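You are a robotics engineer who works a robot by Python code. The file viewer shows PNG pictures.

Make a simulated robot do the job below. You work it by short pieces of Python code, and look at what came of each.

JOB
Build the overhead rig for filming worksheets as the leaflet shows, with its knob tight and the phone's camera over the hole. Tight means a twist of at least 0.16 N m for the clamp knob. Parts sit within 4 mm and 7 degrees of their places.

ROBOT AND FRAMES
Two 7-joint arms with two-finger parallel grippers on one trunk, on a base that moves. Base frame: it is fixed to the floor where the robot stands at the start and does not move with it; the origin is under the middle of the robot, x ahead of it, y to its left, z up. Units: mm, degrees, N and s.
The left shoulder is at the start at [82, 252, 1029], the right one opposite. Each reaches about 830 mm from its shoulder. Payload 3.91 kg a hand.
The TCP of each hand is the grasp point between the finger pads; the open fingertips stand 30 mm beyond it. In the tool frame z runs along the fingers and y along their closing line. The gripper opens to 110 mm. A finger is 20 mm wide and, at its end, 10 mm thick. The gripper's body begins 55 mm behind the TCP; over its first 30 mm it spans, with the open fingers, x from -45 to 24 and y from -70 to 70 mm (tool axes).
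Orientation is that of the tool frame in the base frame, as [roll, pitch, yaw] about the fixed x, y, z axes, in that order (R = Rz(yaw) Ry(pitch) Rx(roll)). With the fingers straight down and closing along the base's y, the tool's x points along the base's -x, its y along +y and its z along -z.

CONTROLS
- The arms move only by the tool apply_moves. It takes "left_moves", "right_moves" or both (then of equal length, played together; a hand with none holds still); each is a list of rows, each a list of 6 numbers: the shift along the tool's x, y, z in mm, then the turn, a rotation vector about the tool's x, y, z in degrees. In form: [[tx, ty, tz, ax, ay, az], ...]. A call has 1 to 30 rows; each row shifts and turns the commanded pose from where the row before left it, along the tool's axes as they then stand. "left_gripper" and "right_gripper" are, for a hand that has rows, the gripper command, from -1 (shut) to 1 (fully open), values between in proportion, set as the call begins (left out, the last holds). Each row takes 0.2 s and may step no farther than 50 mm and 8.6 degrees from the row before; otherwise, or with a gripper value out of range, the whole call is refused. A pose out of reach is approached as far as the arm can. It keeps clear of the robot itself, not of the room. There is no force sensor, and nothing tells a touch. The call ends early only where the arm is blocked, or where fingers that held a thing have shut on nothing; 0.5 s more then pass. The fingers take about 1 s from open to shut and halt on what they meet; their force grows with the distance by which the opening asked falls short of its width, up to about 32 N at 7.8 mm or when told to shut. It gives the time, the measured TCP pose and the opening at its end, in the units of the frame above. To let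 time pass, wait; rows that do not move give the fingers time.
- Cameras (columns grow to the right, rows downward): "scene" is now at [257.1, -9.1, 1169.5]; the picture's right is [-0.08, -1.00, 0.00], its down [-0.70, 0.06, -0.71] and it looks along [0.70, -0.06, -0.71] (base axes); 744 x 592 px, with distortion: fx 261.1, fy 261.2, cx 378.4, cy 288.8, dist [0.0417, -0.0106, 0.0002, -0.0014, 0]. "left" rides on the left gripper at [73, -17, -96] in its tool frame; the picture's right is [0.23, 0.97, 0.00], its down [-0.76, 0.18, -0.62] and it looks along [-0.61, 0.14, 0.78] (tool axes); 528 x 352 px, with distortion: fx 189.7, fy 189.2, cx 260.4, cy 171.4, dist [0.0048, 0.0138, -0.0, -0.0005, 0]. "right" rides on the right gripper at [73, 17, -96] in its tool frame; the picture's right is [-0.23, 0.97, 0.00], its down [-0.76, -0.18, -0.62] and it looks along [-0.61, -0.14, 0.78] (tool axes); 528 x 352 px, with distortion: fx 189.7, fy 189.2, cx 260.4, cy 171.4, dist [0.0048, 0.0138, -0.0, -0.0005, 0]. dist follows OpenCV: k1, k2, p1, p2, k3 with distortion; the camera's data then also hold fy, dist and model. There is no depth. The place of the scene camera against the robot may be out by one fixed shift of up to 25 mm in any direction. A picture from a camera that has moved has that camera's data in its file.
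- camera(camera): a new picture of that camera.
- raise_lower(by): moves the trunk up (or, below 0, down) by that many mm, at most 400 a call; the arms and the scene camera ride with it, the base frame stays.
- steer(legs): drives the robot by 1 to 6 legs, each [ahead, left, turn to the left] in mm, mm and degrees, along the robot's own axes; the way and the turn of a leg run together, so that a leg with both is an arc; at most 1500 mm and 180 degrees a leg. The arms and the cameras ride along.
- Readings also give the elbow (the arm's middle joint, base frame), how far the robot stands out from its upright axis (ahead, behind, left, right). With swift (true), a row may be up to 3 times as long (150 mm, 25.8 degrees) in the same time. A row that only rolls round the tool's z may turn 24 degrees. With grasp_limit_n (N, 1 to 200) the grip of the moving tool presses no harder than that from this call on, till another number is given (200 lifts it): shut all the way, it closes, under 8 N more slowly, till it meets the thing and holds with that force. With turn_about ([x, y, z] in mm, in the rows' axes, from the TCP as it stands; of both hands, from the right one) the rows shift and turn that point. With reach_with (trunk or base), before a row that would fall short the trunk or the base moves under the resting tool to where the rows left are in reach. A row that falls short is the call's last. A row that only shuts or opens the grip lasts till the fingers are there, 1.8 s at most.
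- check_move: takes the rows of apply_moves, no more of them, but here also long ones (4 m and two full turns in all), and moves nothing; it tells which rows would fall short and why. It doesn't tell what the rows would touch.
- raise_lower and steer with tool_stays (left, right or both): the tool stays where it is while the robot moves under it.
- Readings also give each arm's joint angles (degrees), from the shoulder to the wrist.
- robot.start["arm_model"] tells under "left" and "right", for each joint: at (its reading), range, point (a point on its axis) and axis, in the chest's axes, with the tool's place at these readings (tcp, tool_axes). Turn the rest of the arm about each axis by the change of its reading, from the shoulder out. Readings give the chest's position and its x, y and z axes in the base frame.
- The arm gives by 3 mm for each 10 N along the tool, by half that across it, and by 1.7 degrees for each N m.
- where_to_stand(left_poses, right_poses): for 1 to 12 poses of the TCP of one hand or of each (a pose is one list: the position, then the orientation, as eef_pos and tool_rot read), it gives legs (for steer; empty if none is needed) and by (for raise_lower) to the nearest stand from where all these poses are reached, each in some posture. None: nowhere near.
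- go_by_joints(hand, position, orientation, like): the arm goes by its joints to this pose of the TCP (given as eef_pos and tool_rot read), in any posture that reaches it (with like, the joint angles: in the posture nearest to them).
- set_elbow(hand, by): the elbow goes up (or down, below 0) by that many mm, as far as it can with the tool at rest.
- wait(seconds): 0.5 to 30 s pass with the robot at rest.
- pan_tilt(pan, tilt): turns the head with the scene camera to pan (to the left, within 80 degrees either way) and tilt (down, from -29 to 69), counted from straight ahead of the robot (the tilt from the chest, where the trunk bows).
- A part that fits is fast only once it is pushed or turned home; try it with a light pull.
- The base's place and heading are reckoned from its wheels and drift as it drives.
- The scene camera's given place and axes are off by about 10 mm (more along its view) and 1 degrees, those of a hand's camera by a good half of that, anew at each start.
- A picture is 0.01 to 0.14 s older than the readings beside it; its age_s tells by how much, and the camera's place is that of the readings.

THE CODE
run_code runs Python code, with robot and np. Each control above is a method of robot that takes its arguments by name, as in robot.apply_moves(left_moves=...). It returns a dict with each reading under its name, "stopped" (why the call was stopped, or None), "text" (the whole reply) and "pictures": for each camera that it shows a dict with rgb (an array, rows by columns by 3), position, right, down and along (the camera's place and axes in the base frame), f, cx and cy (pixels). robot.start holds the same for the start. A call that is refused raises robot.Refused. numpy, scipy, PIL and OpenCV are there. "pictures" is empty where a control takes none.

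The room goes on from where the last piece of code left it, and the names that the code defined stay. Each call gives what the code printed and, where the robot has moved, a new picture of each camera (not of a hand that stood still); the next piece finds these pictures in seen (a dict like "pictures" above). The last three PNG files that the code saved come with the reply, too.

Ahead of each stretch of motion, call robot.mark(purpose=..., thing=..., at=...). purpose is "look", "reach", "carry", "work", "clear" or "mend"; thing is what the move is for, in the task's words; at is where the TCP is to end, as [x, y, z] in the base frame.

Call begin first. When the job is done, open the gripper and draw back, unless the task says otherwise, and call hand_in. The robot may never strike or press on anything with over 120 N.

Request:
begin()

```text
The code runs in /workdir/runs/start0.
time: 0.0
left_eef_pos: [429.9, -44.6, 1120.8]
left_tool_rot: [179.9, 0.1, -179.9]
left_finger_gap: 110.4
left_joint angles: [147.1, 0.5, -67.8, 77.9, -70.2, 115.2, -93.6]
left_elbow: [384.6, 226.9, 1169.3]
right_eef_pos: [298.7, -392.3, 989.3]
right_tool_rot: [-179.9, 0.1, -180.0]
right_finger_gap: 110.0
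right_joint angles: [21.1, 88.4, 48.5, 135.5, 115.7, -115.2, 50.4]
right_elbow: [105.8, -582.8, 1036.9]
trunk travel left (down, up): [-290.0, 224.0]
robot x, y, heading: [2.3, 0.9, -0.0]
stands out: [481.0, 317.0, 316.0, 654.0]
chest position: [65.6, -0.2, 1040.7]
chest axes: [[0.8277, 0.0, -0.5612], [0.0, 1.0, 0.0], [0.5612, 0.0, 0.8277]]
head pan, tilt: [-4.8, 45.0]
at 0 s; pictures: scene, right, left
```

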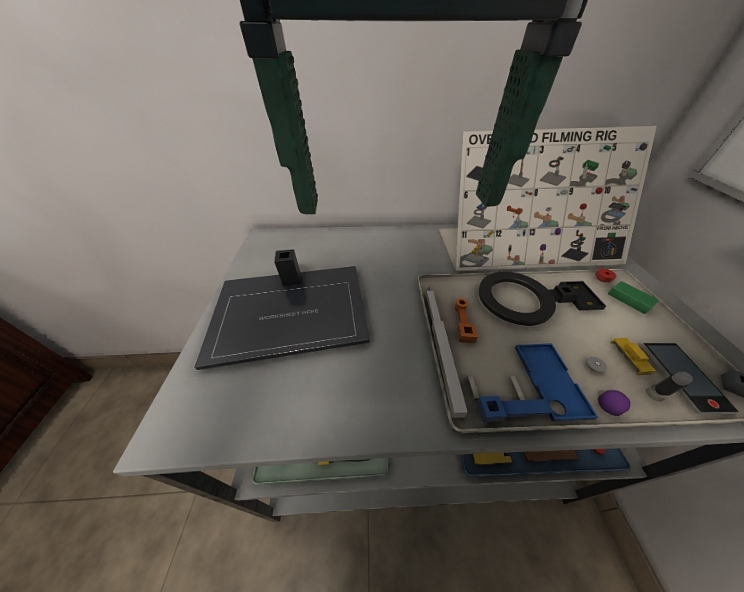

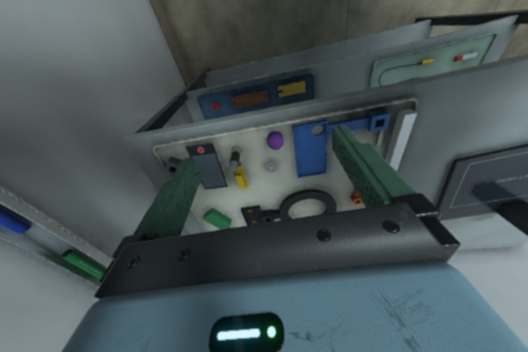

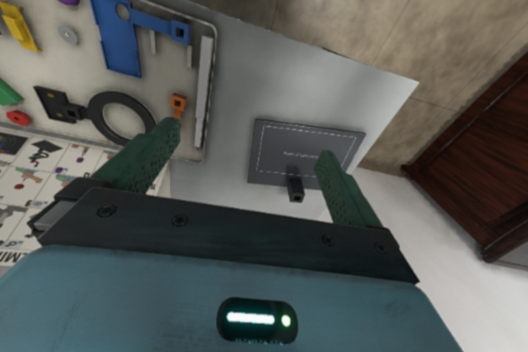

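```python
from PIL import Image
import cv2, os
print(robot.start.keys())
print(robot.start['arm_model'])
p=robot.start['pictures']['scene']
print({k:v for k,v in p.items() if k!='rgb'})
def crop(pic,box,s,name):
    im=Image.fromarray(pic['rgb']).crop(box)
    im=im.resize((int(im.width*s),int(im.height*s)),Image.LANCZOS); im.save(name)
crop(p,(440,115,680,280),6,'a.png')
crop(p,(400,255,744,445),4.5,'b.png')
print(os.getcwd())
```

```text
dict_keys(['stopped', 'text', 'time', 'left_eef_pos', 'left_tool_rot', 'left_finger_gap', 'left_joint angles', 'left_elbow', 'right_eef_pos', 'right_tool_rot', 'right_finger_gap', 'right_joint angles', 'right_elbow', 'trunk travel left (down, up)', 'robot x, y, heading', 'stands out', 'chest position', 'chest axes', 'head pan, tilt', 'pictures', 'arm_model'])
{'left': {'at': [147.12, 0.53, -67.78, 77.92, -70.17, 115.16, -93.59], 'range': [[-66.0, 170.0], [-23.0, 147.0], [-147.0, 147.0], [2.0, 144.0], [-164.0, 164.0], [-115.0, 115.0], [-172.0, 172.0]], 'point': [[20.0, 182.0, 0.0], [20.0, 252.0, 0.0], [74.2, 252.9, 83.8], [191.3, 227.3, 285.8], [190.3, 144.6, 346.8], [150.1, -44.1, 427.0], [181.0, -44.1, 381.5]], 'axis': [[0.0, -1.0, 0.0], [-0.8398, 0.0, 0.5429], [-0.5429, -0.0093, -0.8398], [0.7794, -0.3781, -0.4997], [0.1923, 0.9033, -0.3835], [0.8253, 0.0625, 0.5612], [-0.5623, 0.0001, 0.827]], 'slides': [False, False, False, False, False, False, False], 'tcp': [256.9, -44.1, 269.8], 'tool_axes': [[-0.827, 0.0002, -0.5623], [0.0002, 1.0, 0.0], [0.5623, -0.0001, -0.827]]}, 'right': {'at': [21.08, 88.4, 48.49, 135.53, 115.71, -115.16, 50.4], 'range': [[-66.0, 170.0], [-23.0, 147.0], [-147.0, 147.0], [2.0, 144.0], [-164.0, 164.0], [-115.0, 115.0], [-172.0, 172.0]], 'point': [[20.0, -182.0, 0.0], [20.0, -252.0, 0.0], [21.0, -351.8, -2.6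], [33.8, -585.3, 19.4], [64.8, -538.1, 105.3], [114.4, -392.1, 246.3], [145.4, -392.2, 200.8]], 'axis': [[0.0, -1.0, 0.0], [-0.9331, 0.0, -0.3597], [0.0101, -0.9996, -0.0261], [-0.937, -0.0185, 0.3488], [0.2374, 0.6987, 0.6749], [0.6373, -0.6364, 0.4346], [0.5626, -0.0012, -0.8267]], 'slides': [False, False, False, False, False, False, False], 'tcp': [221.3, -392.3, 89.2], 'tool_axes': [[-0.8267, -0.0014, -0.5626], [-0.0004, 1.0, -0.0018], [0.5626, -0.0012, -0.8267]]}}
{'position': array([ 257.1,   -9.1, 1169.5]), 'right': array([-0.0834, -0.9965,  0.    ]), 'down': array([-0.705 ,  0.059 , -0.7068]), 'along': array([ 0.7043, -0.059 , -0.7075]), 'f': 261.1, 'cx': 378.4, 'cy': 288.8, 'fy': 261.2, 'dist': array([ 0.0417, -0.0106,  0.0002, -0.0014,  0.    ]), 'model': 'radial', 'age_s': 0.044}
/workdir/runs/start0
at 0 s; pictures: a.png, b.png
```

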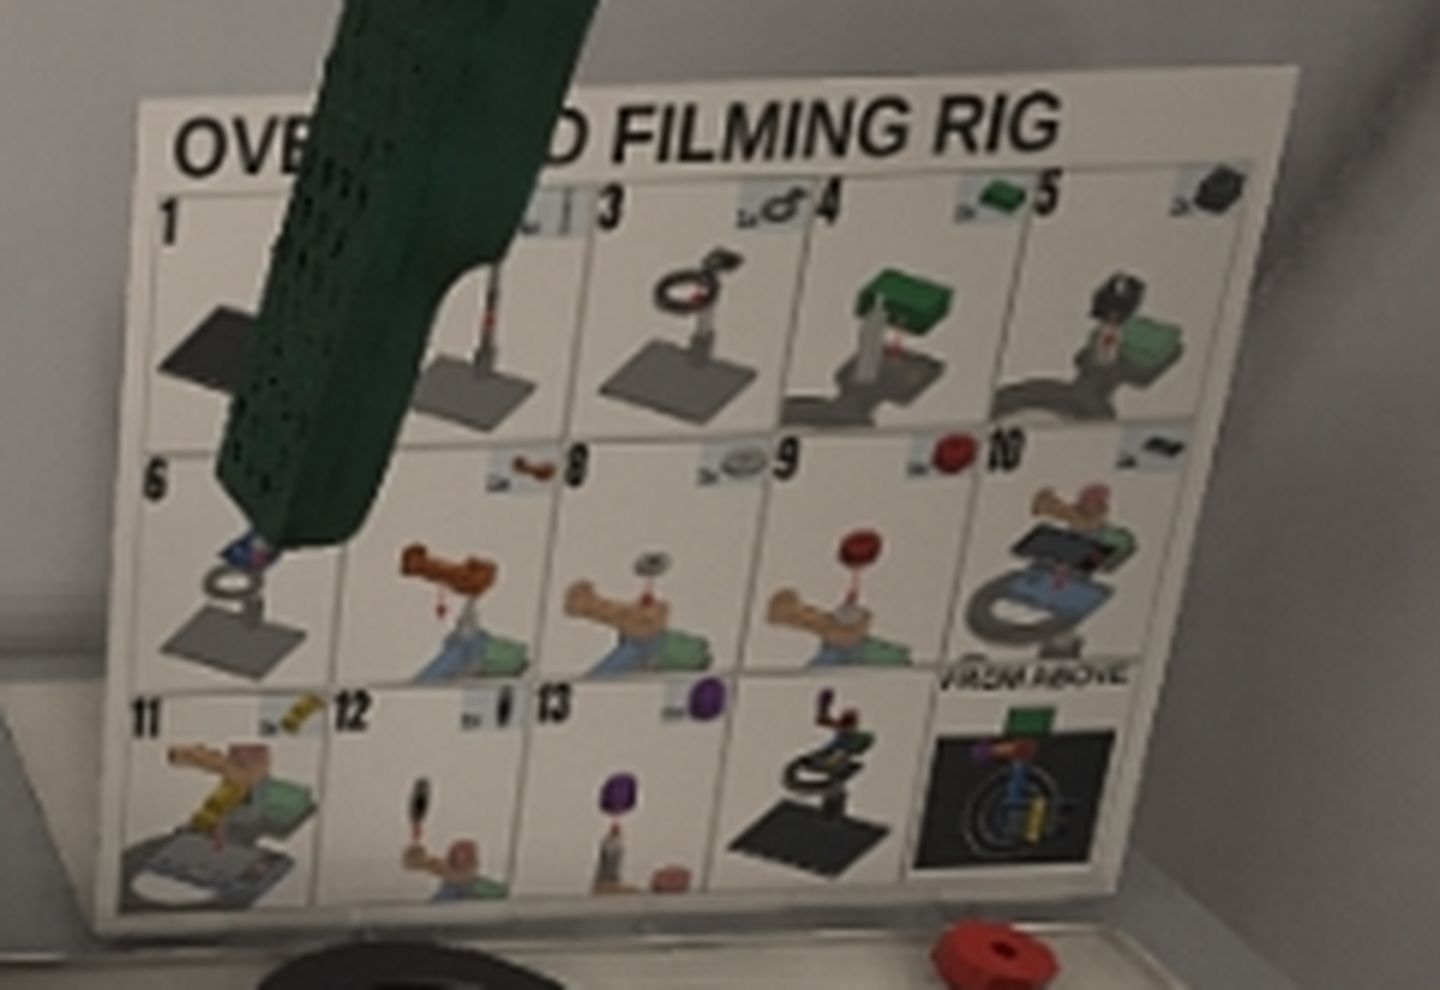

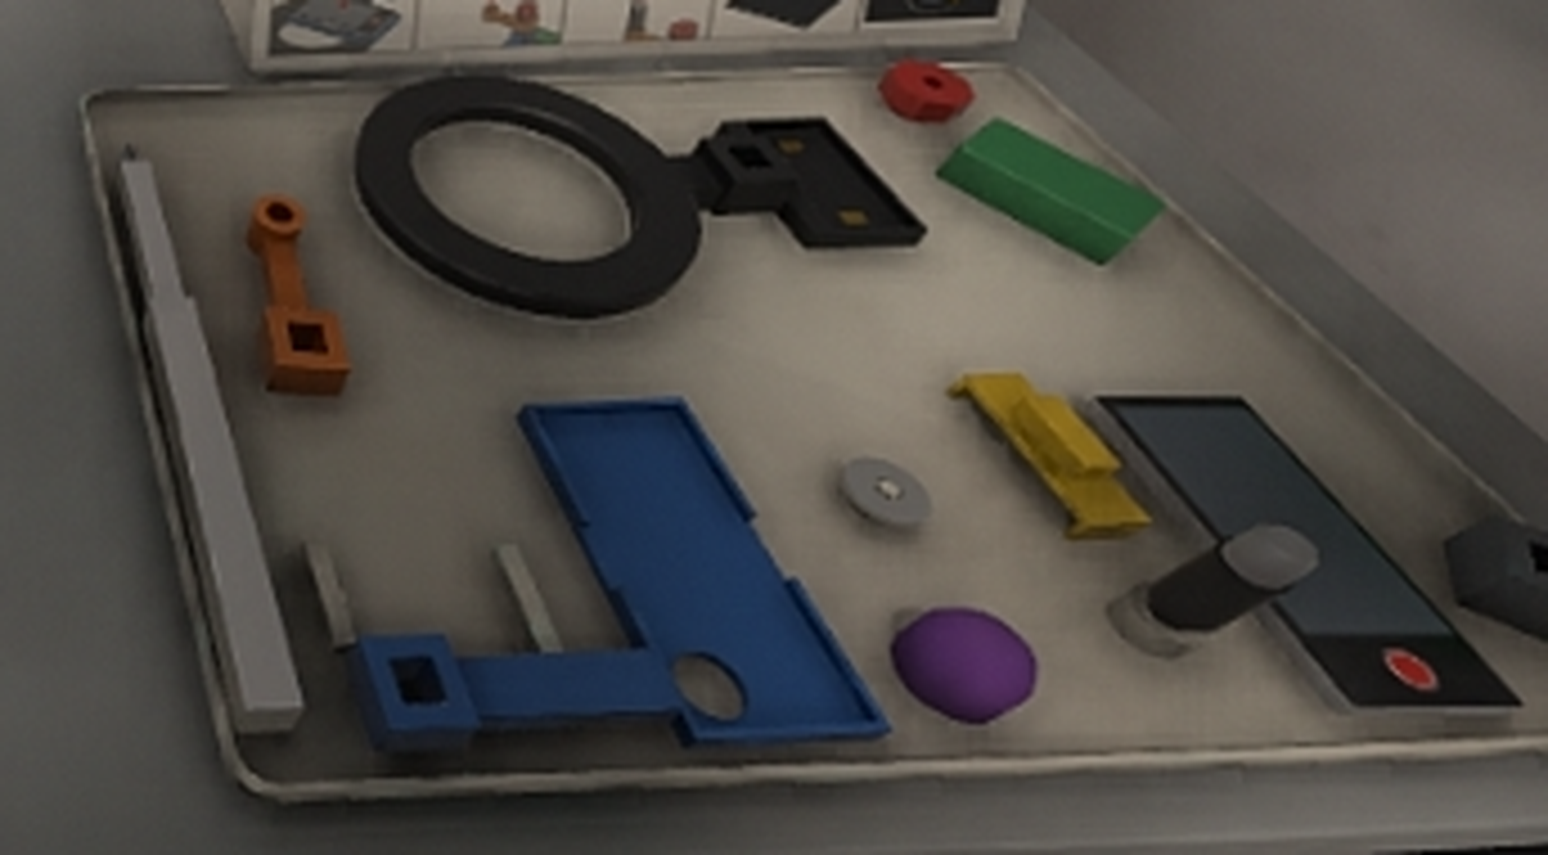

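```python
from scipy.spatial.transform import Rotation as Rot
from PIL import ImageDraw
def Kd(p):
    return np.array([[p['f'],0,p['cx']],[0,p.get('fy',p['f']),p['cy']],[0,0,1.]]), np.array(p['dist'],float)
def Rc(p):
    R=np.stack([p['right'],p['down'],p['along']],1).astype(float)
    u,s,vt=np.linalg.svd(R); return u@vt
def ray(p,uv):
    K,d=Kd(p)
    n=cv2.undistortPointsIter(np.array(uv,float).reshape(-1,1,2),K,d,None,None,(cv2.TERM_CRITERIA_COUNT|cv2.TERM_CRITERIA_EPS,50,1e-9)).reshape(-1,2)
    v=np.c_[n,np.ones(len(n))]@Rc(p).T
    v/=np.linalg.norm(v,axis=1,keepdims=True)
    return v if np.ndim(uv)>1 else v[0]
def onz(p,uv,z):
    v=np.atleast_2d(ray(p,uv)); o=np.array(p['position'],float)
    P=o+v*((z-o[2])/v[:,2:3])
    return P if np.ndim(uv)>1 else P[0]
def proj(p,P):
    K,d=Kd(p); Q=(np.atleast_2d(P)-p['position'])@Rc(p)
    uv=cv2.projectPoints(Q.reshape(-1,1,3).astype(float),np.zeros(3),np.zeros(3),K,d)[0].reshape(-1,2)
    return uv if np.ndim(P)>1 else uv[0]
def tri(obs):
    A=np.zeros((3,3));b=np.zeros(3)
    for p,uv in obs:
        v=ray(p,uv);M=np.eye(3)-np.outer(v,v);A+=M;b+=M@p['position']
    X=np.linalg.solve(A,b)
    return X,[np.round(proj(p,X)-uv,1) for p,uv in obs]
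def gcrop(pic,box,s,name,step=10,gain=1.0,pts=None):
    a=np.clip(pic['rgb'].astype(float)*gain,0,255).astype(np.uint8)
    im=Image.fromarray(a).crop(box)
    im=im.resize((int(im.width*s),int(im.height*s)),Image.BICUBIC)
    d=ImageDraw.Draw(im)
    for u in range((box[0]//step+1)*step,box[2],step):
        x=(u+.5-box[0])*s; d.line([x,0,x,8],fill=(255,255,0)); d.text((x-8,10),str(u),fill=(255,255,0))
    for v in range((box[1]//step+1)*step,box[3],step):
        y=(v+.5-box[1])*s; d.line([0,y,8,y],fill=(255,255,0)); d.text((10,y-5),str(v),fill=(255,255,0))
    if pts is not None:
        for u,v in pts:
            x=(u+.5-box[0])*s;y=(v+.5-box[1])*s; d.ellipse([x-2,y-2,x+2,y+2],fill=(0,255,255))
    im.save(name)
S0=robot.start['pictures']
np.set_printoptions(suppress=True,precision=2,linewidth=150)
for k in S0: print(k,{kk:v for kk,v in S0[k].items() if kk in('position','right','down','along')})
gcrop(S0['left'],(0,0,528,352),3,'a.png',20,1.3)
gcrop(S0['right'],(130,60,528,260),4,'b.png',20,1.3)
gcrop(S0['scene'],(100,210,420,490),4,'c.png',20,1.3)
```

```text
scene {'position': array([ 257.1,   -9.1, 1169.5]), 'right': array([-0.08, -1.  ,  0.  ]), 'down': array([-0.7 ,  0.06, -0.71]), 'along': array([ 0.7 , -0.06, -0.71])}
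right {'position': array([ 226.7, -376.4, 1086.9]), 'right': array([ 0.23,  0.97, -0.  ]), 'down': array([ 0.76, -0.18,  0.62]), 'along': array([ 0.61, -0.14, -0.78])}
left {'position': array([ 358. ,  -60.5, 1214.8]), 'right': array([-0.23,  0.97, -0.  ]), 'down': array([0.76, 0.18, 0.62]), 'along': array([ 0.61,  0.14, -0.78])}
at 0 s; pictures: a.png, b.png, c.png
```

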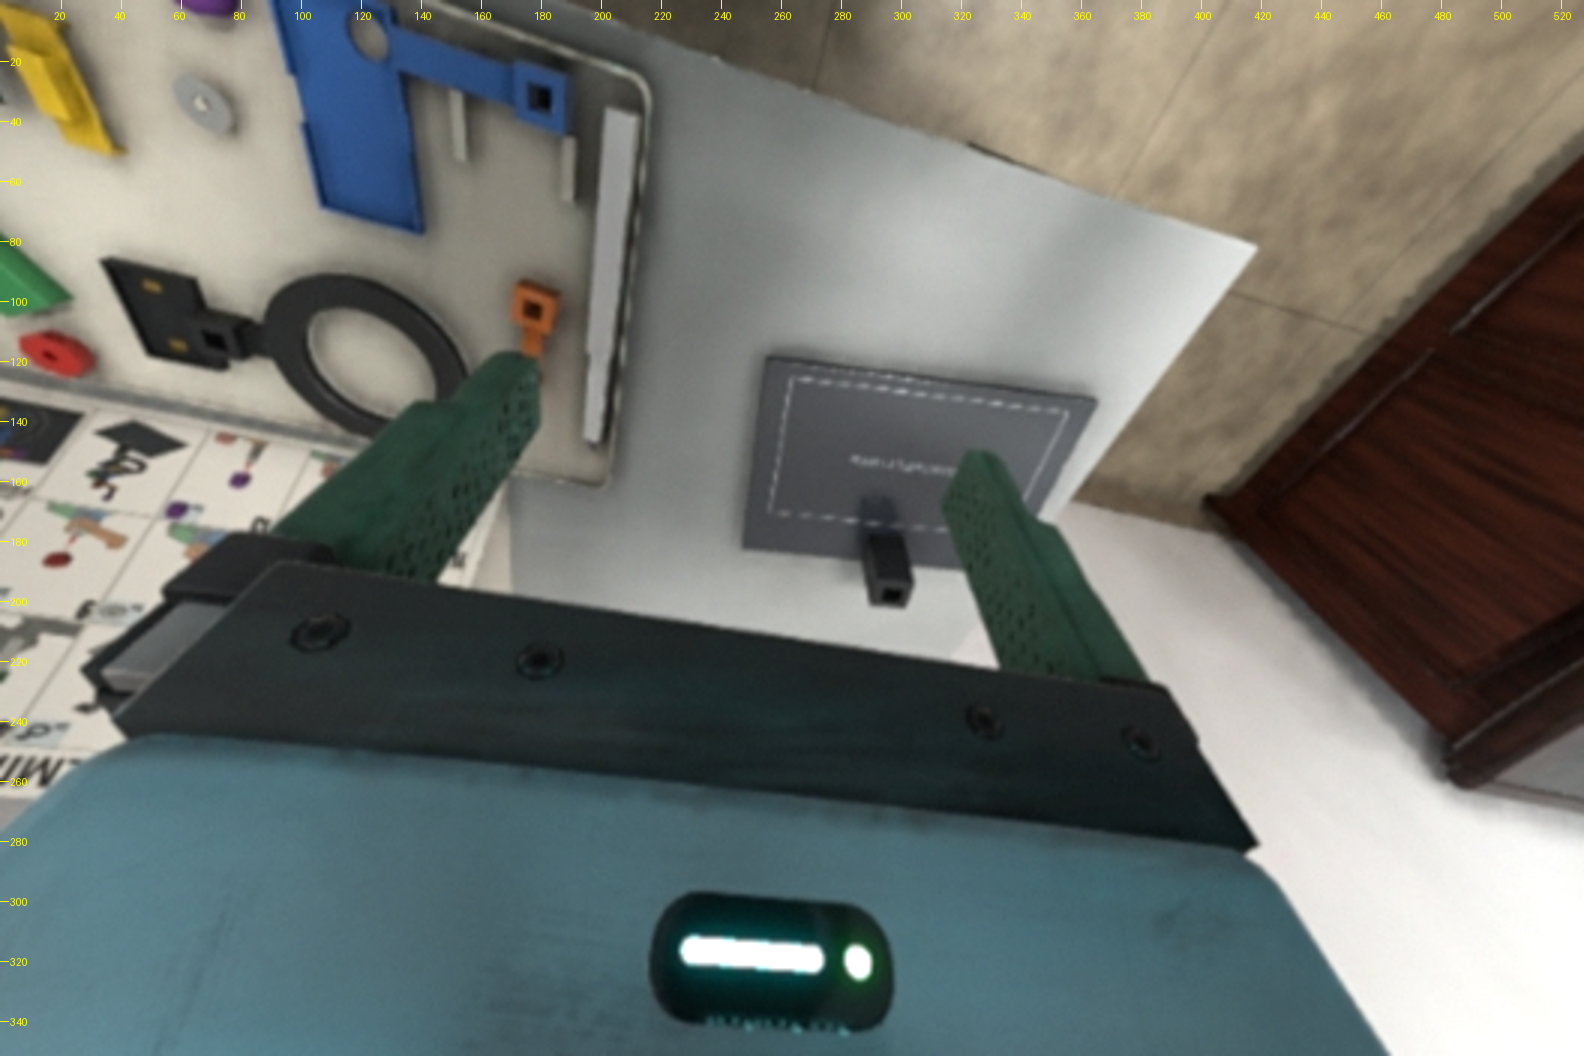

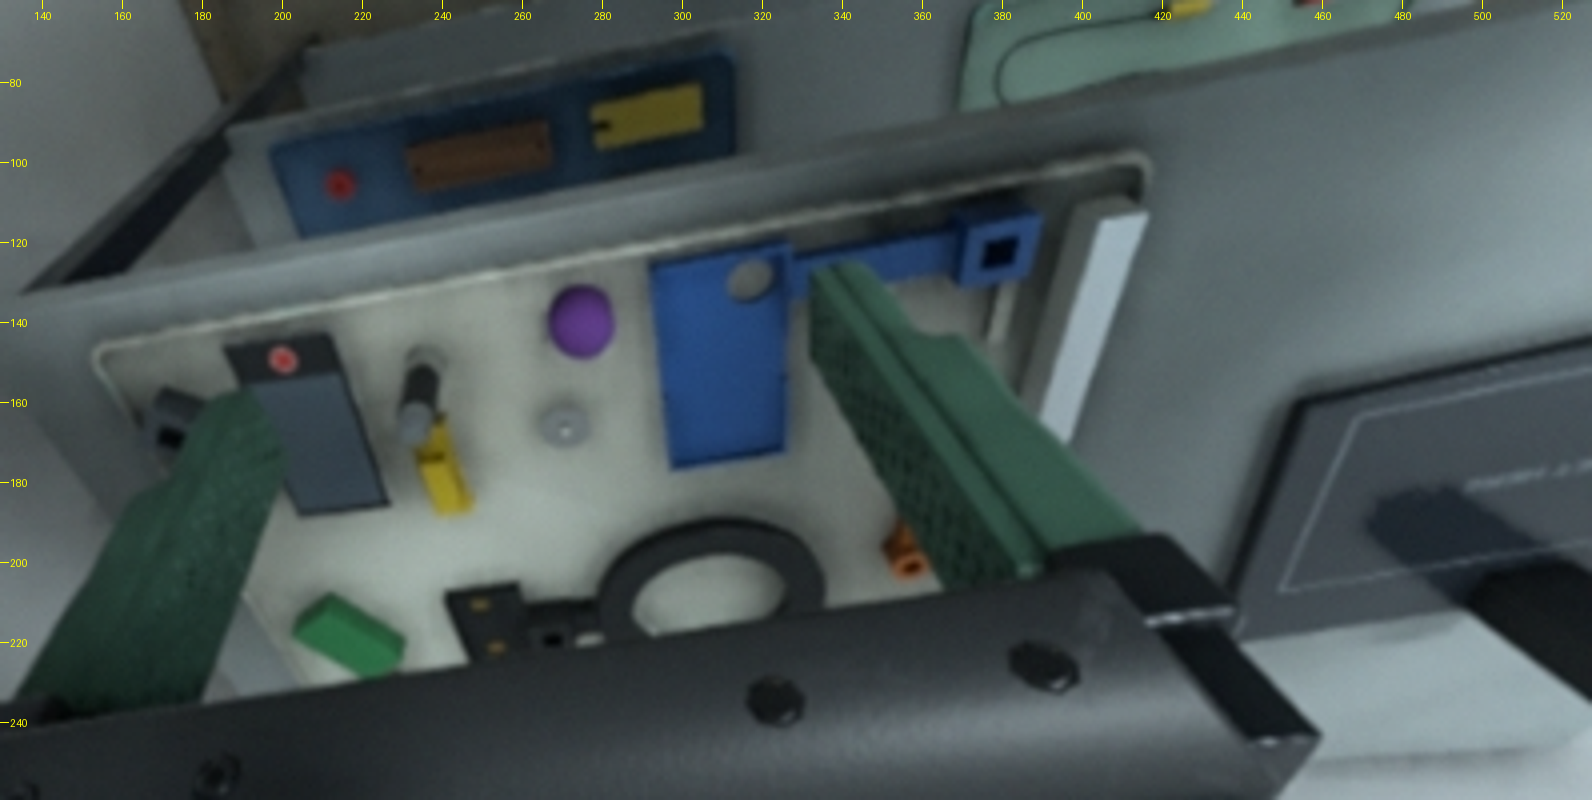

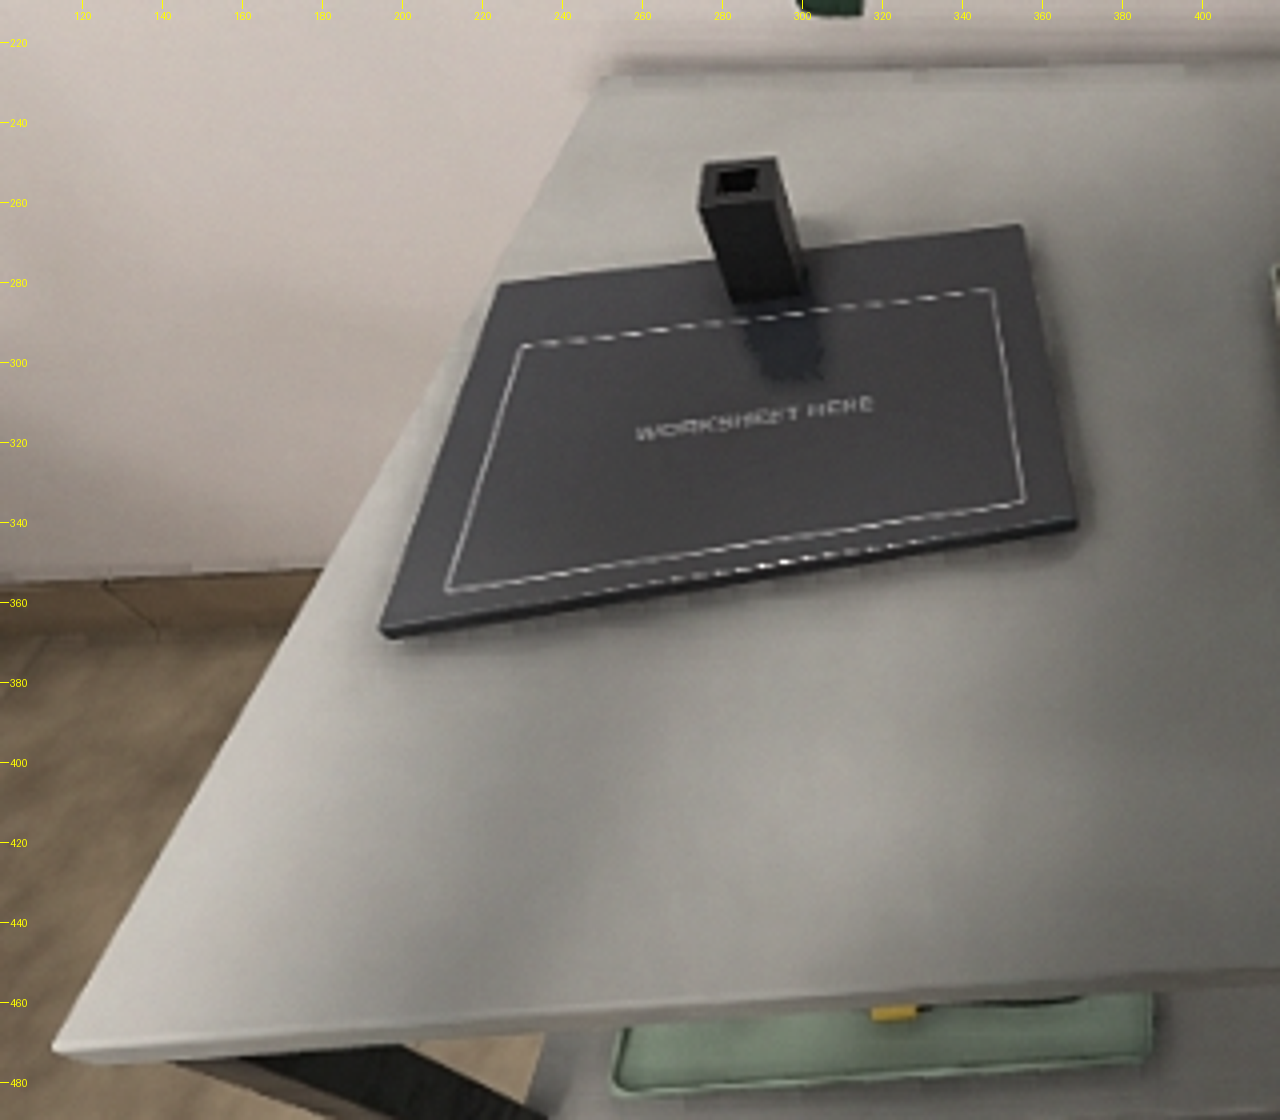

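```python
s,l,r=S0['scene'],S0['left'],S0['right']
F={
'base FR':[(s,(368.5,339)),(l,(255,119)),(r,(456,160))],
'base FL':[(s,(195,366)),(l,(365,133))],
'base BR':[(s,(355,265.7)),(l,(247,182))],
'sock':[(s,(283.7,254.3)),(l,(296.5,197.5))],
'table FL':[(s,(112.5,471)),(l,(418,81.5))],
'bluehole':[(s,(492.5,405.5)),(l,(179.3,32)),(r,(379,122.3))],
'camhole':[(s,(557.5,407)),(l,(123,12)),(r,(317,129.5))],
'washer':[(s,(597,363.3)),(l,(66.5,34)),(r,(270.8,166.5))],
'orange sq':[(s,(468,329.5)),(l,(177,103))],
'orange rd':[(s,(461.7,301.7)),(r,(357,201))],
'ring sq':[(s,(565.7,289)),(l,(71,113)),(r,(267.5,219))],
'knob':[(s,(606.5,272.7)),(l,(16.5,118))],
'rec':[(s,(713,403)),(r,(200,149))],
'postbot':[(s,(466,412)),(l,(201,35.7)),(r,(404,114.3))],
'posttop':[(s,(429.5,290.5)),(l,(196.7,146))],
}
for k,o in F.items(): print(k,*tri(o))
for k in ['base FR','bluehole','camhole','washer','ring sq','postbot']: print(k,*tri(F[k][1:]))
```

```text
base FR [554.45 -21.19 743.15] [array([ 3.4, -3.7]), array([ 3.1, -0.5]), array([-1. , -1.7])]
base FL [552.32 324.64 682.38] [array([4.4, 0.8]), array([2.4, 1.1])]
base BR [831.81   3.8  687.65] [array([2.1, 0.7]), array([1.4, 0.8])]
sock [793.59 174.2  766.56] [array([3. , 1.2]), array([1.9, 1.2])]
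table FL [391.58 392.71 658.94] [array([ 6.8, -0. ]), array([3.5, 0.9])]
bluehole [ 410.21 -201.92  761.35] [array([ 2., -7.]), array([ 2.9, -0.9]), array([-0.3, -3.7])]
camhole [ 406.9  -307.37  746.43] [array([ 0.2, -7.2]), array([ 1.9, -1.5]), array([-0.4, -3.6])]
washer [ 468.01 -410.54  756.52] [array([ 1.1, -5.7]), array([ 2.3, -1. ]), array([-0.3, -2.9])]
orange sq [ 580.69 -235.94  701.11] [array([1.5, 0.3]), array([1.2, 0.7])]
orange rd [ 622.62 -220.25  757.41] [array([ 0.6, -3. ]), array([ 0.1, -2.7])]
ring sq [ 631.68 -451.99  768.74] [array([ 2.3, -3.4]), array([ 2.7, -0.4]), array([-0.1, -1.7])]
knob [ 716.   -635.32  717.83] [array([ 1.8, -0.1]), array([2.2, 0.6])]
rec [ 390.62 -539.42  755.2 ] [array([-0.5, -5.8]), array([ 0. , -4.2])]
postbot [ 405.84 -160.88  758.48] [array([ 2.9, -7.8]), array([ 3.6, -1.1]), array([-0.4, -3.9])]
posttop [ 707.66 -181.13  698.16] [array([1.8, 0.4]), array([1.4, 0.7])]
base FR [551.58 -28.69 753.72] [array([ 0.4, -0.5]), array([-0.5,  0.7])]
bluehole [ 412.27 -204.8   769.94] [array([-0.1,  0.2]), array([ 0.1, -0.3])]
camhole [ 409.96 -308.08  753.48] [array([-0.3,  0.4]), array([ 0.2, -0.5])]
washer [ 469.52 -410.18  763.88] [array([-0.3,  0.2]), array([ 0.1, -0.3])]
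ring sq [ 629.65 -451.47  776.08] [array([ 0.1, -0.1]), array([-0. ,  0.1])]
postbot [ 408.01 -165.27  768.55] [array([ 0., -0.]), array([-0.,  0.])]
at 0 s; pictures: none, as the robot has not moved
```

```python
from scipy.optimize import least_squares
def adj(p,d):
    q=dict(p); R=Rc(p); q['position']=p['position']+R@d[:3]; R2=R@Rot.from_rotvec(np.radians(d[3:6])).as_matrix()
    q['right'],q['down'],q['along']=R2.T; return q
keys=list(F)
def res(x):
    m={id(s):adj(s,x[:6]),id(l):adj(l,x[6:12]),id(r):adj(r,x[12:18])}
    e=[]
    for i,k in enumerate(keys):
        for p,uv in F[k]: e+=list((proj(m[id(p)],x[18+3*i:21+3*i])-uv)/0.5)
    e+=list(x[:3]/15)+list(x[3:6]/0.7)+list(x[6:9]/3.5)+list(x[9:12]/0.4)+list(x[12:15]/3.5)+list(x[15:18]/0.4)
    e+=[(x[20]-x[23])/1,(x[20]-x[26])/1]
    return np.array(e)
x0=np.r_[np.zeros(18),np.concatenate([tri(F[k])[0] for k in keys])]
o=least_squares(res,x0); print(o.cost,o.x[:18].reshape(3,6))
for i,k in enumerate(keys): print(k,o.x[18+3*i:21+3*i])
s1=adj(s,o.x[:6])
for n,uv,z in [('tFL',(112.5,471),745),('tF',(420,451),745),('tFR',(740,438),745),('tBL',(250,228),745),('leafBL',(457,271),745),('leafBR',(626,264),745),('sockbase',(291,285),753),('bat',(634,295),765),('foam',(615,402),770),('mic',(657,395),750),('clip',(635,352),770),('spacer',(740,380),770),('trayFL',(454,432),755),('trayBL',(418,276),755),('trayBR',(626,269),755),('wall floor',(130,355),0),('wallR floor',(640,580),0),('wallR floor',(598,510),0)]:
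    print(n,onz(s1,uv,z))
```

```text
9.631778968474302 [[10.28 -7.27 14.96  0.35  0.42 -0.28]
 [ 0.29  0.42  1.11  0.21  0.11 -0.27]
 [-0.28 -0.77 -1.78 -0.08  0.13  0.26]]
base FR [549.07 -29.49 759.25]
base FL [520.9  259.43 759.41]
base BR [762.57  -9.19 759.28]
sock [726.98 135.42 828.15]
table FL [383.58 306.92 751.26]
bluehole [ 411.98 -203.91  772.02]
camhole [ 409.4  -307.45  755.65]
washer [ 470.34 -409.72  763.42]
orange sq [ 550.06 -214.97  768.74]
orange rd [ 617.72 -224.42  771.05]
ring sq [ 632.67 -451.5   774.45]
knob [ 677.54 -573.36  773.08]
rec [ 396.77 -540.67  760.07]
postbot [ 407.37 -163.85  769.74]
posttop [ 659.66 -167.98  765.42]
tFL [385.25 311.84 745.  ]
tF [369.77 -90.95 745.  ]
tFR [ 352.45 -550.86  745.  ]
tBL [973.52 291.09 745.  ]
leafBL [ 740.92 -258.02  745.  ]
leafBR [ 734.17 -682.72  745.  ]
sockbase [712.93 135.42 753.  ]
bat [ 614.45 -591.14  765.  ]
foam [ 405.44 -386.37  770.  ]
mic [ 418.05 -478.4   750.  ]
clip [ 482.83 -481.33  770.  ]
spacer [ 423.59 -605.5   770.  ]
trayFL [ 386.62 -142.28  755.  ]
trayBL [ 719.19 -155.76  755.  ]
trayBR [ 705.48 -652.97  755.  ]
wall floor [1079.29 1115.      0.  ]
wallR floor [ 170.6  -797.53    0.  ]
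wallR floor [ 331.03 -780.61    0.  ]
at 0 s; pictures: none, as the robot has not moved
```

```python
def dn(psi): return [180,0,((180+psi+180)%360)-180]
def wts(**k):
    try:
        o=robot.where_to_stand(**k); print(o['text'])
    except robot.Refused as e: print('ref',e)
wts(right_poses=[[727,135,1080]+dn(0)])
wts(left_poses=[[727,135,1080]+dn(0)])
wts(left_poses=[[727,200,1180]+dn(0)])
wts(right_poses=[[727,200,1180]+dn(0)])
wts(right_poses=[[677,-573,785]+dn(0)])
wts(right_poses=[[677,-573,785]+dn(0),[727,135,1080]+dn(0)])
wts(right_poses=[[632,-451,785]+dn(0),[727,135,1080]+dn(90)])
wts(right_poses=[[410,-204,785]+dn(90),[727,135,1080]+dn(0)])
wts(left_poses=[[410,-204,785]+dn(0),[727,135,1080]+dn(-83)])
wts(left_poses=[[632,-451,785]+dn(-90),[727,135,1080]+dn(0)])
print(robot.check_move(left_moves=[[-297,180,40,0,0,0]])['text'])
print(robot.check_move(right_moves=[[-378,-180,204,0,0,0]])['text'])
```

```text
legs: [[75.0, 150.0, 0.0], [0.0, 0.0, 30.0]]
by: 100.0
legs: [[75.0, 0.0, 0.0], [0.0, 0.0, -30.0]]
by: 0.0
legs: [[75.0, 0.0, 0.0], [0.0, 0.0, -30.0]]
by: 200.0
legs: [[75.0, 75.0, 0.0], [0.0, 0.0, 60.0]]
by: 100.0
legs: [[75.0, -75.0, 0.0], [0.0, 0.0, 15.0]]
by: -100.0
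legs: [[75.0, -75.0, 0.0], [0.0, 0.0, 60.0]]
by: 0.0
legs: [[75.0, 0.0, 0.0], [0.0, 0.0, 60.0]]
by: 0.0
legs: [[75.0, 150.0, 0.0], [0.0, 0.0, 30.0]]
by: 100.0
legs: [[75.0, 0.0, 0.0], [0.0, 0.0, -30.0]]
by: 0.0
legs: [[75.0, -75.0, 0.0], [0.0, 0.0, -60.0]]
by: 0.0
left hand would fall short: row 1 (row 1: the arm is stretched; short by 84.0 mm and 0.0 degrees; no clear posture reaches the last pose from here; it does with the base 100.0 mm ahead and 0.0 to the left and the trunk moved by 150.0; with reach_with the robot looks for a place from which the rows are in reach)
right hand would fall short: row 1 (row 1: joint 2 at its end (1 is at the shoulder); short by 37.0 mm and 0.0 degrees; no clear posture reaches the last pose from here; it does with the base 100.0 mm ahead and 0.0 to the left; it does with the tool turned by [-21.0, -21.0, 0.0] degrees about the base axes; with reach_with the robot looks for a place from which the rows are in reach)
at 0 s; pictures: scene
```

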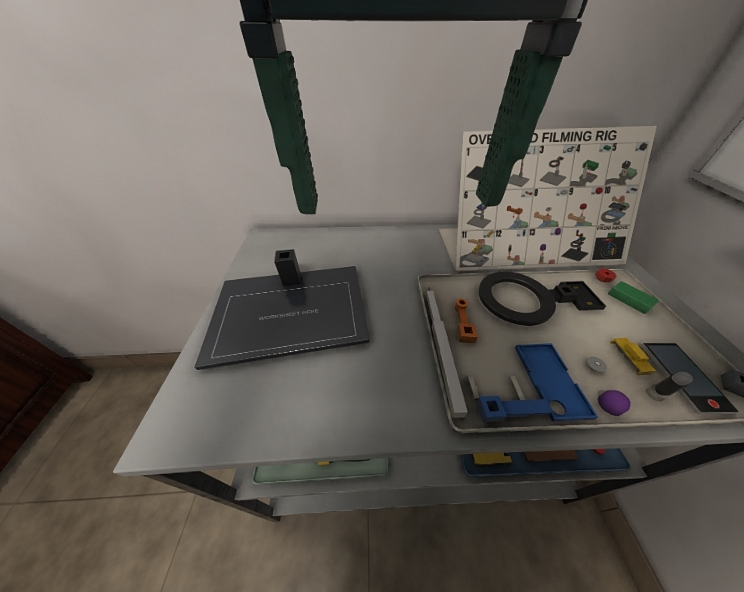

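```python
print('feet',onz(s1,(278,520),0),onz(s1,(566,502),0))
for z in (100,150,200,400,450,500): print(z,onz(s1,(275,516),z),onz(s1,(577,499),z),onz(s1,(237,499),z),onz(s1,(645,477),z))
AM=robot.start['arm_model']
def rv(a,t):
    a=np.asarray(a,float);a=a/np.linalg.norm(a);K=np.array([[0,-a[2],a[1]],[a[2],0,-a[0]],[-a[1],a[0],0]]);t=np.radians(t)
    return np.eye(3)+np.sin(t)*K+(1-np.cos(t))*K@K
def fk(hand,q,ch):
    m=AM[hand];R=np.eye(3);t=np.zeros(3);pts=[]
    for i in range(7):
        p=np.array(m['point'][i]);pts.append(R@p+t)
        Ri=rv(m['axis'][i],q[i]-m['at'][i]); t=R@(p-Ri@p)+t; R=R@Ri
    P=R@np.array(m['tcp'])+t; A=R@np.array(m['tool_axes']).T
    c,C=ch
    return c+C@P, C@A, np.array(pts)@C.T+c
def chest(o): return np.array(o['chest position'],float),np.array(o['chest axes'],float).T
ch0=chest(robot.start)
for h in('left','right'):
    P,A,pts=fk(h,robot.start[h+'_joint angles'],ch0);print(P,A,pts, np.linalg.norm(pts[3]-pts[1]),np.linalg.norm(pts[5]-pts[3]))
for dz in (0,60,120,180,240,300):
  for dx in (200,260):
    print(dz,dx,robot.check_move(left_moves=[[-dx,296,-dz,0,0,0]])['text'][:260])
```

```text
feet [393.05 289.01   0.  ] [ 358.66 -685.62    0.  ]
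100 [392.61 273.17 100.  ] [ 355.73 -667.49  100.  ] [444.72 398.82 100.  ] [ 393.83 -927.52  100.  ]
150 [386.94 259.36 150.  ] [ 351.79 -637.1   150.  ] [436.6  379.11 150.  ] [ 388.1 -884.9  150. ]
200 [381.27 245.55 200.  ] [ 347.85 -606.7   200.  ] [428.48 359.4  200.  ] [ 382.37 -842.29  200.  ]
400 [358.58 190.33 400.  ] [ 332.1  -485.12  400.  ] [396.   280.55 400.  ] [ 359.45 -671.84  400.  ]
450 [352.91 176.52 450.  ] [ 328.16 -454.73  450.  ] [387.88 260.84 450.  ] [ 353.72 -629.22  450.  ]
500 [347.24 162.71 500.  ] [ 324.22 -424.34  500.  ] [379.76 241.13 500.  ] [ 348.   -586.61  500.  ]
[ 429.73  -44.32 1119.59] [[-1.  0.  0.]
 [ 0.  1.  0.]
 [-0.  0. -1.]] [[  82.15  181.8  1029.48]
 [  82.15  251.8  1029.48]
 [ 174.06  252.65 1068.39]
 [ 384.37  226.92 1169.78]
 [ 417.8   144.2  1220.78]
 [ 429.57  -44.54 1309.64]
 [ 429.6   -44.47 1254.64]] 334.12430953363736 308.6965257723035
[ 298.87 -392.69  990.51] [[-1. -0.  0.]
 [-0.  1. -0.]
 [-0. -0. -1.]] [[  82.15 -182.2  1029.48]
 [  82.15 -252.2  1029.48]
 [  81.52 -352.   1026.76]
 [ 104.46 -585.5  1037.8 ]
 [ 178.32 -538.35 1091.56]
 [ 298.52 -392.43 1180.53]
 [ 298.65 -392.55 1125.47]] 334.14923111185936 308.7201148564726
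0 200 every row is in reach
0 260 left hand would fall short: row 1 (row 1: joint 6, 7 at its end (1 is at the shoulder); short by 43.0 mm and 0.0 degrees; no clear posture reaches the last pose from here; it does with the base 100.0 mm ahead and 0.0 to the left; it does with the tool turned b
60 200 every row is in reach
60 260 left hand would fall short: row 1 (row 1: joint 6 at its end (1 is at the shoulder); short by 85.0 mm and 0.0 degrees; no clear posture reaches the last pose from here; it does with the base 100.0 mm ahead and 0.0 to the left and the trunk moved by 150.0; with
120 200 left hand would fall short: row 1 (row 1: joint 1, 6 at its end (1 is at the shoulder); short by 67.0 mm and 1.0 degrees; the last pose is in reach with the trunk moved by 100.0 mm; with reach_with the robot looks for a place from which the rows are in reach)
120 260 left hand would fall short: row 1 (row 1: joint 6 at its end (1 is at the shoulder); short by 134.0 mm and 0.0 degrees; no clear posture reaches the last pose from here; it does with the base 100.0 mm ahead and 0.0 to the left and the trunk moved by 150.0; wit
180 200 left hand would fall short: row 1 (row 1: joint 1, 6 at its end (1 is at the shoulder); short by 168.0 mm and 1.0 degrees; no clear posture reaches the last pose from here; it does with the base 100.0 mm ahead and 0.0 to the left and the trunk moved by 150.0; 
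180 260 left hand would fall short: row 1 (row 1: joint 1, 6 at its end (1 is at the shoulder); short by 188.0 mm and 1.0 degrees; no clear posture reaches the last pose from here; it does with the base 200.0 mm ahead and 0.0 to the left and the trunk moved by 150.0; 
240 200 left hand would fall short: row 1 (row 1: joint 1, 6 at its end (1 is at the shoulder); short by 244.0 mm and 0.0 degrees; no clear posture reaches the last pose from here; it does with the base 200.0 mm ahead and 0.0 to the left and the trunk moved by 150.0; 
240 260 left hand would fall short: row 1 (row 1: joint 1, 6 at its end (1 is at the shoulder); short by 254.0 mm and 1.0 degrees; no clear posture reaches the last pose from here; it does with the base 200.0 mm ahead and 0.0 to the left and the trunk moved by 150.0; 
300 200 left hand would fall short: row 1 (row 1: joint 1, 6 at its end (1 is at the shoulder); short by 303.0 mm and 0.0 degrees; no clear posture reaches the last pose from here; it does with the base 300.0 mm ahead and 0.0 to the left and the trunk moved by 150.0; 
300 260 left hand would fall short: row 1 (row 1: joint 1, 6 at its end (1 is at the shoulder); short by 322.0 mm and 0.0 degrees; no clear posture reaches the last pose from here; it does with the base 450.0 mm ahead and 0.0 to the left and the trunk moved by 150.0;
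at 0 s; pictures: scene
```

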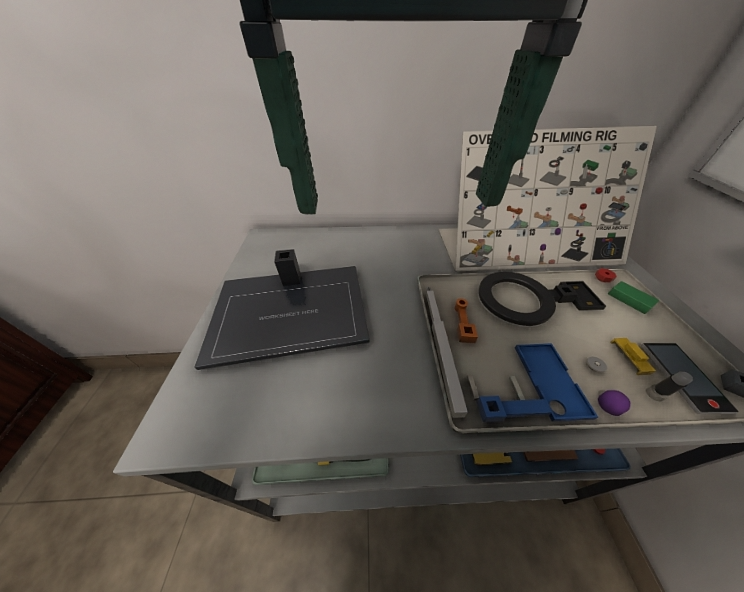

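```python
def unit(v): v=np.asarray(v,float); return v/np.linalg.norm(v)
def sub1(a,u,v):
    u=u-a*(a@u);v=v-a*(a@v);return np.degrees(np.arctan2(a@np.cross(u,v),u@v))
def dec3(R,a1,a2,a3):
    u=a3;v=R@a3;c=a1@a2
    al=(c*(a2@u)-a1@v)/(c*c-1);be=(c*(a1@v)-a2@u)/(c*c-1);n=np.cross(a1,a2)
    g2=(1-al*al-be*be-2*al*be*c)/(n@n)
    if g2<0: return []
    out=[]
    for sg in(1,-1):
        z=al*a1+be*a2+sg*np.sqrt(g2)*n
        t2=sub1(a2,u,z);t1=sub1(a1,z,v)
        R3=(rv(a1,t1)@rv(a2,t2)).T@R;w=unit(np.cross(a3,a2));t3=sub1(a3,w,R3@w)
        out.append(np.array([t1,t2,t3]))
    return out
wrap=lambda a:(np.asarray(a)+180)%360-180
_D={}
def ikall(hand,P,A,ch,step=10):
    m=AM[hand];ax=[unit(a) for a in m['axis']];pt=np.array(m['point']);at=np.array(m['at']);rg=np.array(m['range'])
    c,C=ch;P=C.T@(np.array(P)-c);A=C.T@A
    A0=np.array(m['tool_axes']).T;Rt=A@A0.T
    W=P+Rt@(pt[5]-np.array(m['tcp']));S=pt[1];d=np.linalg.norm(W-S)
    if hand not in _D:
        qs=np.arange(10,160,1.);_D[hand]=(qs,np.array([np.linalg.norm(rv(ax[3],q-at[3])@(pt[5]-pt[3])+pt[3]-S) for q in qs]))
    qs,ds=_D[hand]
    if d>ds.max() or d<ds.min(): return []
    q4=np.interp(-d,-ds,qs);R4=rv(ax[3],q4-at[3]);w0=unit(R4@(pt[5]-pt[3])+pt[3]-S);w=unit(W-S)
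    n=np.cross(w0,w);Rb=rv(n,np.degrees(np.arctan2(np.linalg.norm(n),w0@w)))
    out=[]
    for sw in range(0,360,step):
        Rs=rv(w,sw)@Rb
        for a in dec3(Rs,*ax[:3]):
            qa=wrap(a+at[:3])
            if (qa<rg[:3,0]).any() or (qa>rg[:3,1]).any(): continue
            for b in dec3((Rs@R4).T@Rt,*ax[4:]):
                q=np.r_[qa,q4,wrap(b+at[4:])];mg=min((q-rg[:,0]).min(),(rg[:,1]-q).min())
                if mg>0: out.append((mg,q,c+C@(S+Rs@(pt[3]-S))))
    out.sort(key=lambda t:-t[0]);return out
RD=np.diag([-1.,1,-1])
Z=np.array([0,0,1.])
def Rdn(psi,tilt=0): return rv(Z,psi)@rv([0,1,0],-tilt)@RD   # tilt>0: fingers point toward heading psi
def stand(x,y,th,up): return rv(Z,th)@np.array([63.3,-1,1040.7+up])+[x,y,0], rv(Z,th)@ch0[1]
tasks={'post':([520,-166,775],0),'ringP':([632,-451,785],-85),'knobP':([677,-573,785],-45),'batP':([614,-591,785],-60),'spP':([424,-605,785],-90),'blP':([412,-204,785],90),'blP2':([412,-204,785],0),'phP':([460,-540,785],0),'phP2':([460,-540,785],-180),
'top':([727,135,1075],5),'top95':([727,135,1075],95),'top-85':([727,135,1075],-85),'mic':([721,203,1150],40),'ph':([630,70,1030],95),'ph2':([630,70,1030],-85),'bat':([775,140,970],95)}
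print(list(tasks))
for st in [(45,0,35,0),(45,0,35,100),(45,0,45,100),(45,0,45,150),(45,0,55,150),(45,-40,55,150),(45,-40,55,200),(45,-40,65,200)]:
    ch=stand(*st);row=[]
    for k,(P,psi) in tasks.items():
        o=[t for t in ikall('right',P,Rdn(psi),ch,15) if t[1][5]<0];row.append(int(o[0][0]) if o else -1)
    print(st,row)
```

```text
['post', 'ringP', 'knobP', 'batP', 'spP', 'blP', 'blP2', 'phP', 'phP2', 'top', 'top95', 'top-85', 'mic', 'ph', 'ph2', 'bat']
(45, 0, 35, 0) [3, 38, 41, 36, 33, -1, -1, 32, 32, 12, 12, 12, -1, 14, 10, 22]
(45, 0, 35, 100) [11, 39, 43, 36, 37, -1, -1, 32, 32, 21, 21, 21, 16, 20, 8, 32]
(45, 0, 45, 100) [7, 32, 37, 36, 39, -1, -1, 40, 40, 16, 16, 16, 13, 30, 9, 26]
(45, 0, 45, 150) [13, 35, 27, 41, 33, 0, 0, 46, 46, 21, 21, 15, 18, 30, 9, 29]
(45, 0, 55, 150) [12, 36, -1, 26, 35, 1, 1, 50, 50, 27, 27, 17, 19, 22, 8, 32]
(45, -40, 55, 150) [11, 41, 35, 35, 31, -1, -1, 30, 19, 24, 24, 15, 15, 26, 5, 29]
(45, -40, 55, 200) [18, 39, -1, 38, 46, 6, 6, 38, 38, 28, 28, 17, 19, 26, 9, 32]
(45, -40, 65, 200) [19, 40, -1, -1, 42, 9, 9, 45, 45, 37, 37, 17, 27, 19, 13, 36]
at 0 s; pictures: none, as the robot has not moved
```

```python
robot.mark(purpose='reach',thing='working stand between tray and rig base',at=[299,-392,1109])
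o=robot.raise_lower(by=120);print(o['text']);cur=o
```

```text
time: 2.1
left_eef_pos: [431.2, -44.5, 1239.3]
left_tool_rot: [179.9, -0.1, 180.0]
left_finger_gap: 110.4
left_joint angles: [139.0, -0.3, -69.3, 72.9, -71.7, 115.2, -98.4]
left_elbow: [361.8, 223.6, 1287.2]
right_eef_pos: [299.0, -392.7, 1109.3]
right_tool_rot: [-180.0, 0.0, -180.0]
right_finger_gap: 110.0
right_joint angles: [33.1, 94.3, 23.0, 132.2, 114.6, -108.9, 46.9]
right_elbow: [81.0, -582.4, 1185.5]
trunk travel left (down, up): [-410.0, 104.0]
robot x, y, heading: [2.4, 0.9, -0.0]
stands out: [479.0, 286.0, 315.0, 654.0]
chest position: [43.8, -0.3, 1156.8]
chest axes: [[0.9008, 0.0001, -0.4342], [0.0, 1.0, 0.0001], [0.4342, -0.0001, 0.9008]]
head pan, tilt: [-4.8, 45.0]
at 2 s; pictures: scene, right, left
```

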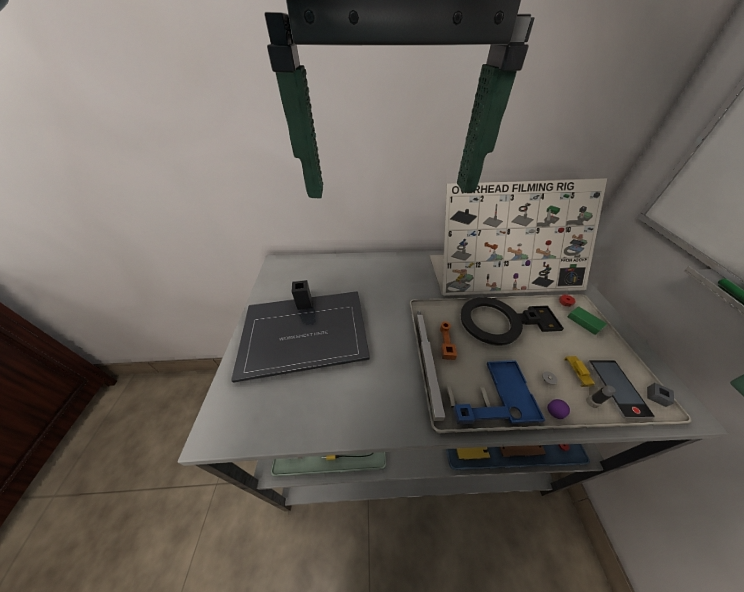

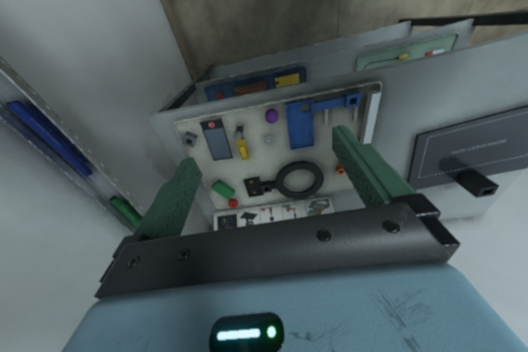

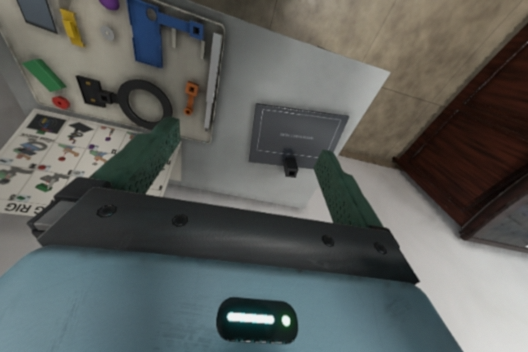

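```python
S1=dict(seen); O1=cur
gcrop(S1['scene'],(435,172,615,302),8,'a.png',20,1.3)
gcrop(S1['scene'],(400,285,700,440),5,'b.png',20,1.4)
ch1=chest(cur)
def stand(x,y,th,up):
    pit=np.interp(up,[0,120,224],[34.1,25.7,18.4]);cx=np.interp(up,[0,120,224],[63.3,41.4,22])
    return rv(Z,th)@np.array([cx,-1,1040.7+up*.97])+[x,y,0], rv(Z,th)@rv([0,1,0],pit)
print(list(tasks))
for st in [(65,0,35,120),(65,30,35,120),(65,0,45,120),(65,30,45,120),(65,30,40,120),(65,30,40,200),(65,0,50,120),(65,0,50,200)]:
    ch=stand(*st);row=[]
    for k,(P,psi) in tasks.items():
        o=[t for t in ikall('right',P,Rdn(psi),ch,10) if t[1][5]<0];row.append(int(o[0][0]) if o else -1)
    print(st,row)
ch=stand(65,30,40,120)
for k,(P,psi) in tasks.items():
    o=[t for t in ikall('right',P,Rdn(psi),ch,10) if t[1][5]<0]
    if o: print(k,np.round(o[0][1]),np.round(o[0][2]))
```

```text
['post', 'ringP', 'knobP', 'batP', 'spP', 'blP', 'blP2', 'phP', 'phP2', 'top', 'top95', 'top-85', 'mic', 'ph', 'ph2', 'bat']
(65, 0, 35, 120) [12, 41, 43, 34, 38, -1, -1, 31, 31, 25, 25, 22, 17, 28, 8, 32]
(65, 30, 35, 120) [12, 41, 36, 36, 42, -1, -1, 34, 34, 26, 26, 21, 21, 26, 9, 32]
(65, 0, 45, 120) [8, 32, 35, 34, 32, -1, -1, 40, 40, 22, 22, 16, 18, 29, 9, 30]
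(65, 30, 45, 120) [9, 32, 29, 33, 26, -1, -1, 44, 44, 20, 20, 16, 18, 28, 10, 30]
(65, 30, 40, 120) [10, 36, 34, 34, 48, -1, -1, 38, 38, 24, 24, 19, 19, 27, 9, 30]
(65, 30, 40, 200) [23, 38, -1, 32, 33, 9, 9, 45, 45, 29, 29, 19, 27, 30, 8, 36]
(65, 0, 50, 120) [7, 34, 35, 30, 26, -1, -1, 32, 32, 22, 22, 17, 17, 27, 8, 30]
(65, 0, 50, 200) [19, 34, -1, 38, 42, 7, 7, 32, 22, 28, 28, 16, 23, 29, 7, 37]
post [-15.  39.  28. 133.  47. -98.  50.] [ 305. -387.  943.]
ringP [  77.  111. -107.   84.  117.  -41.   84.] [ 421. -421. 1198.]
knobP [-29.  72.  34.  36. 102. -69.  16.] [ 438. -408. 1079.]
batP [-28.  55.  62.  52.  72. -80.  33.] [ 359. -429. 1037.]
spP [ -13.   99.  -98.   79. -109.  -49.  -24.] [ 495. -374. 1168.]
phP [ -16.  108.  -86.   92. -108.  -40. -115.] [ 522. -342. 1204.]
phP2 [ -16.  108.  -86.   92. -108.  -40.   65.] [ 522. -342. 1204.]
top [ 146.   44. -119.   78.  112.  -88.   63.] [ 586. -140. 1266.]
top95 [ 146.   44. -119.   78.  112.  -88.  -27.] [ 586. -139. 1266.]
top-85 [ 146.   44. -119.   78.  112.  -88.  153.] [ 586. -140. 1266.]
mic [ 147.   29. -117.   59.  118.  -96.   25.] [ 566.  -60. 1295.]
ph [-31. 119.  61. 111. 105. -85. -10.] [ 576. -233. 1238.]
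ph2 [ -6. 137.  22. 111. 124. -62. 159.] [ 531. -192. 1350.]
bat [ 125.   43. -105.   67.  100.  -85.  -33.] [ 605. -117. 1183.]
at 2 s; pictures: a.png, b.png
```

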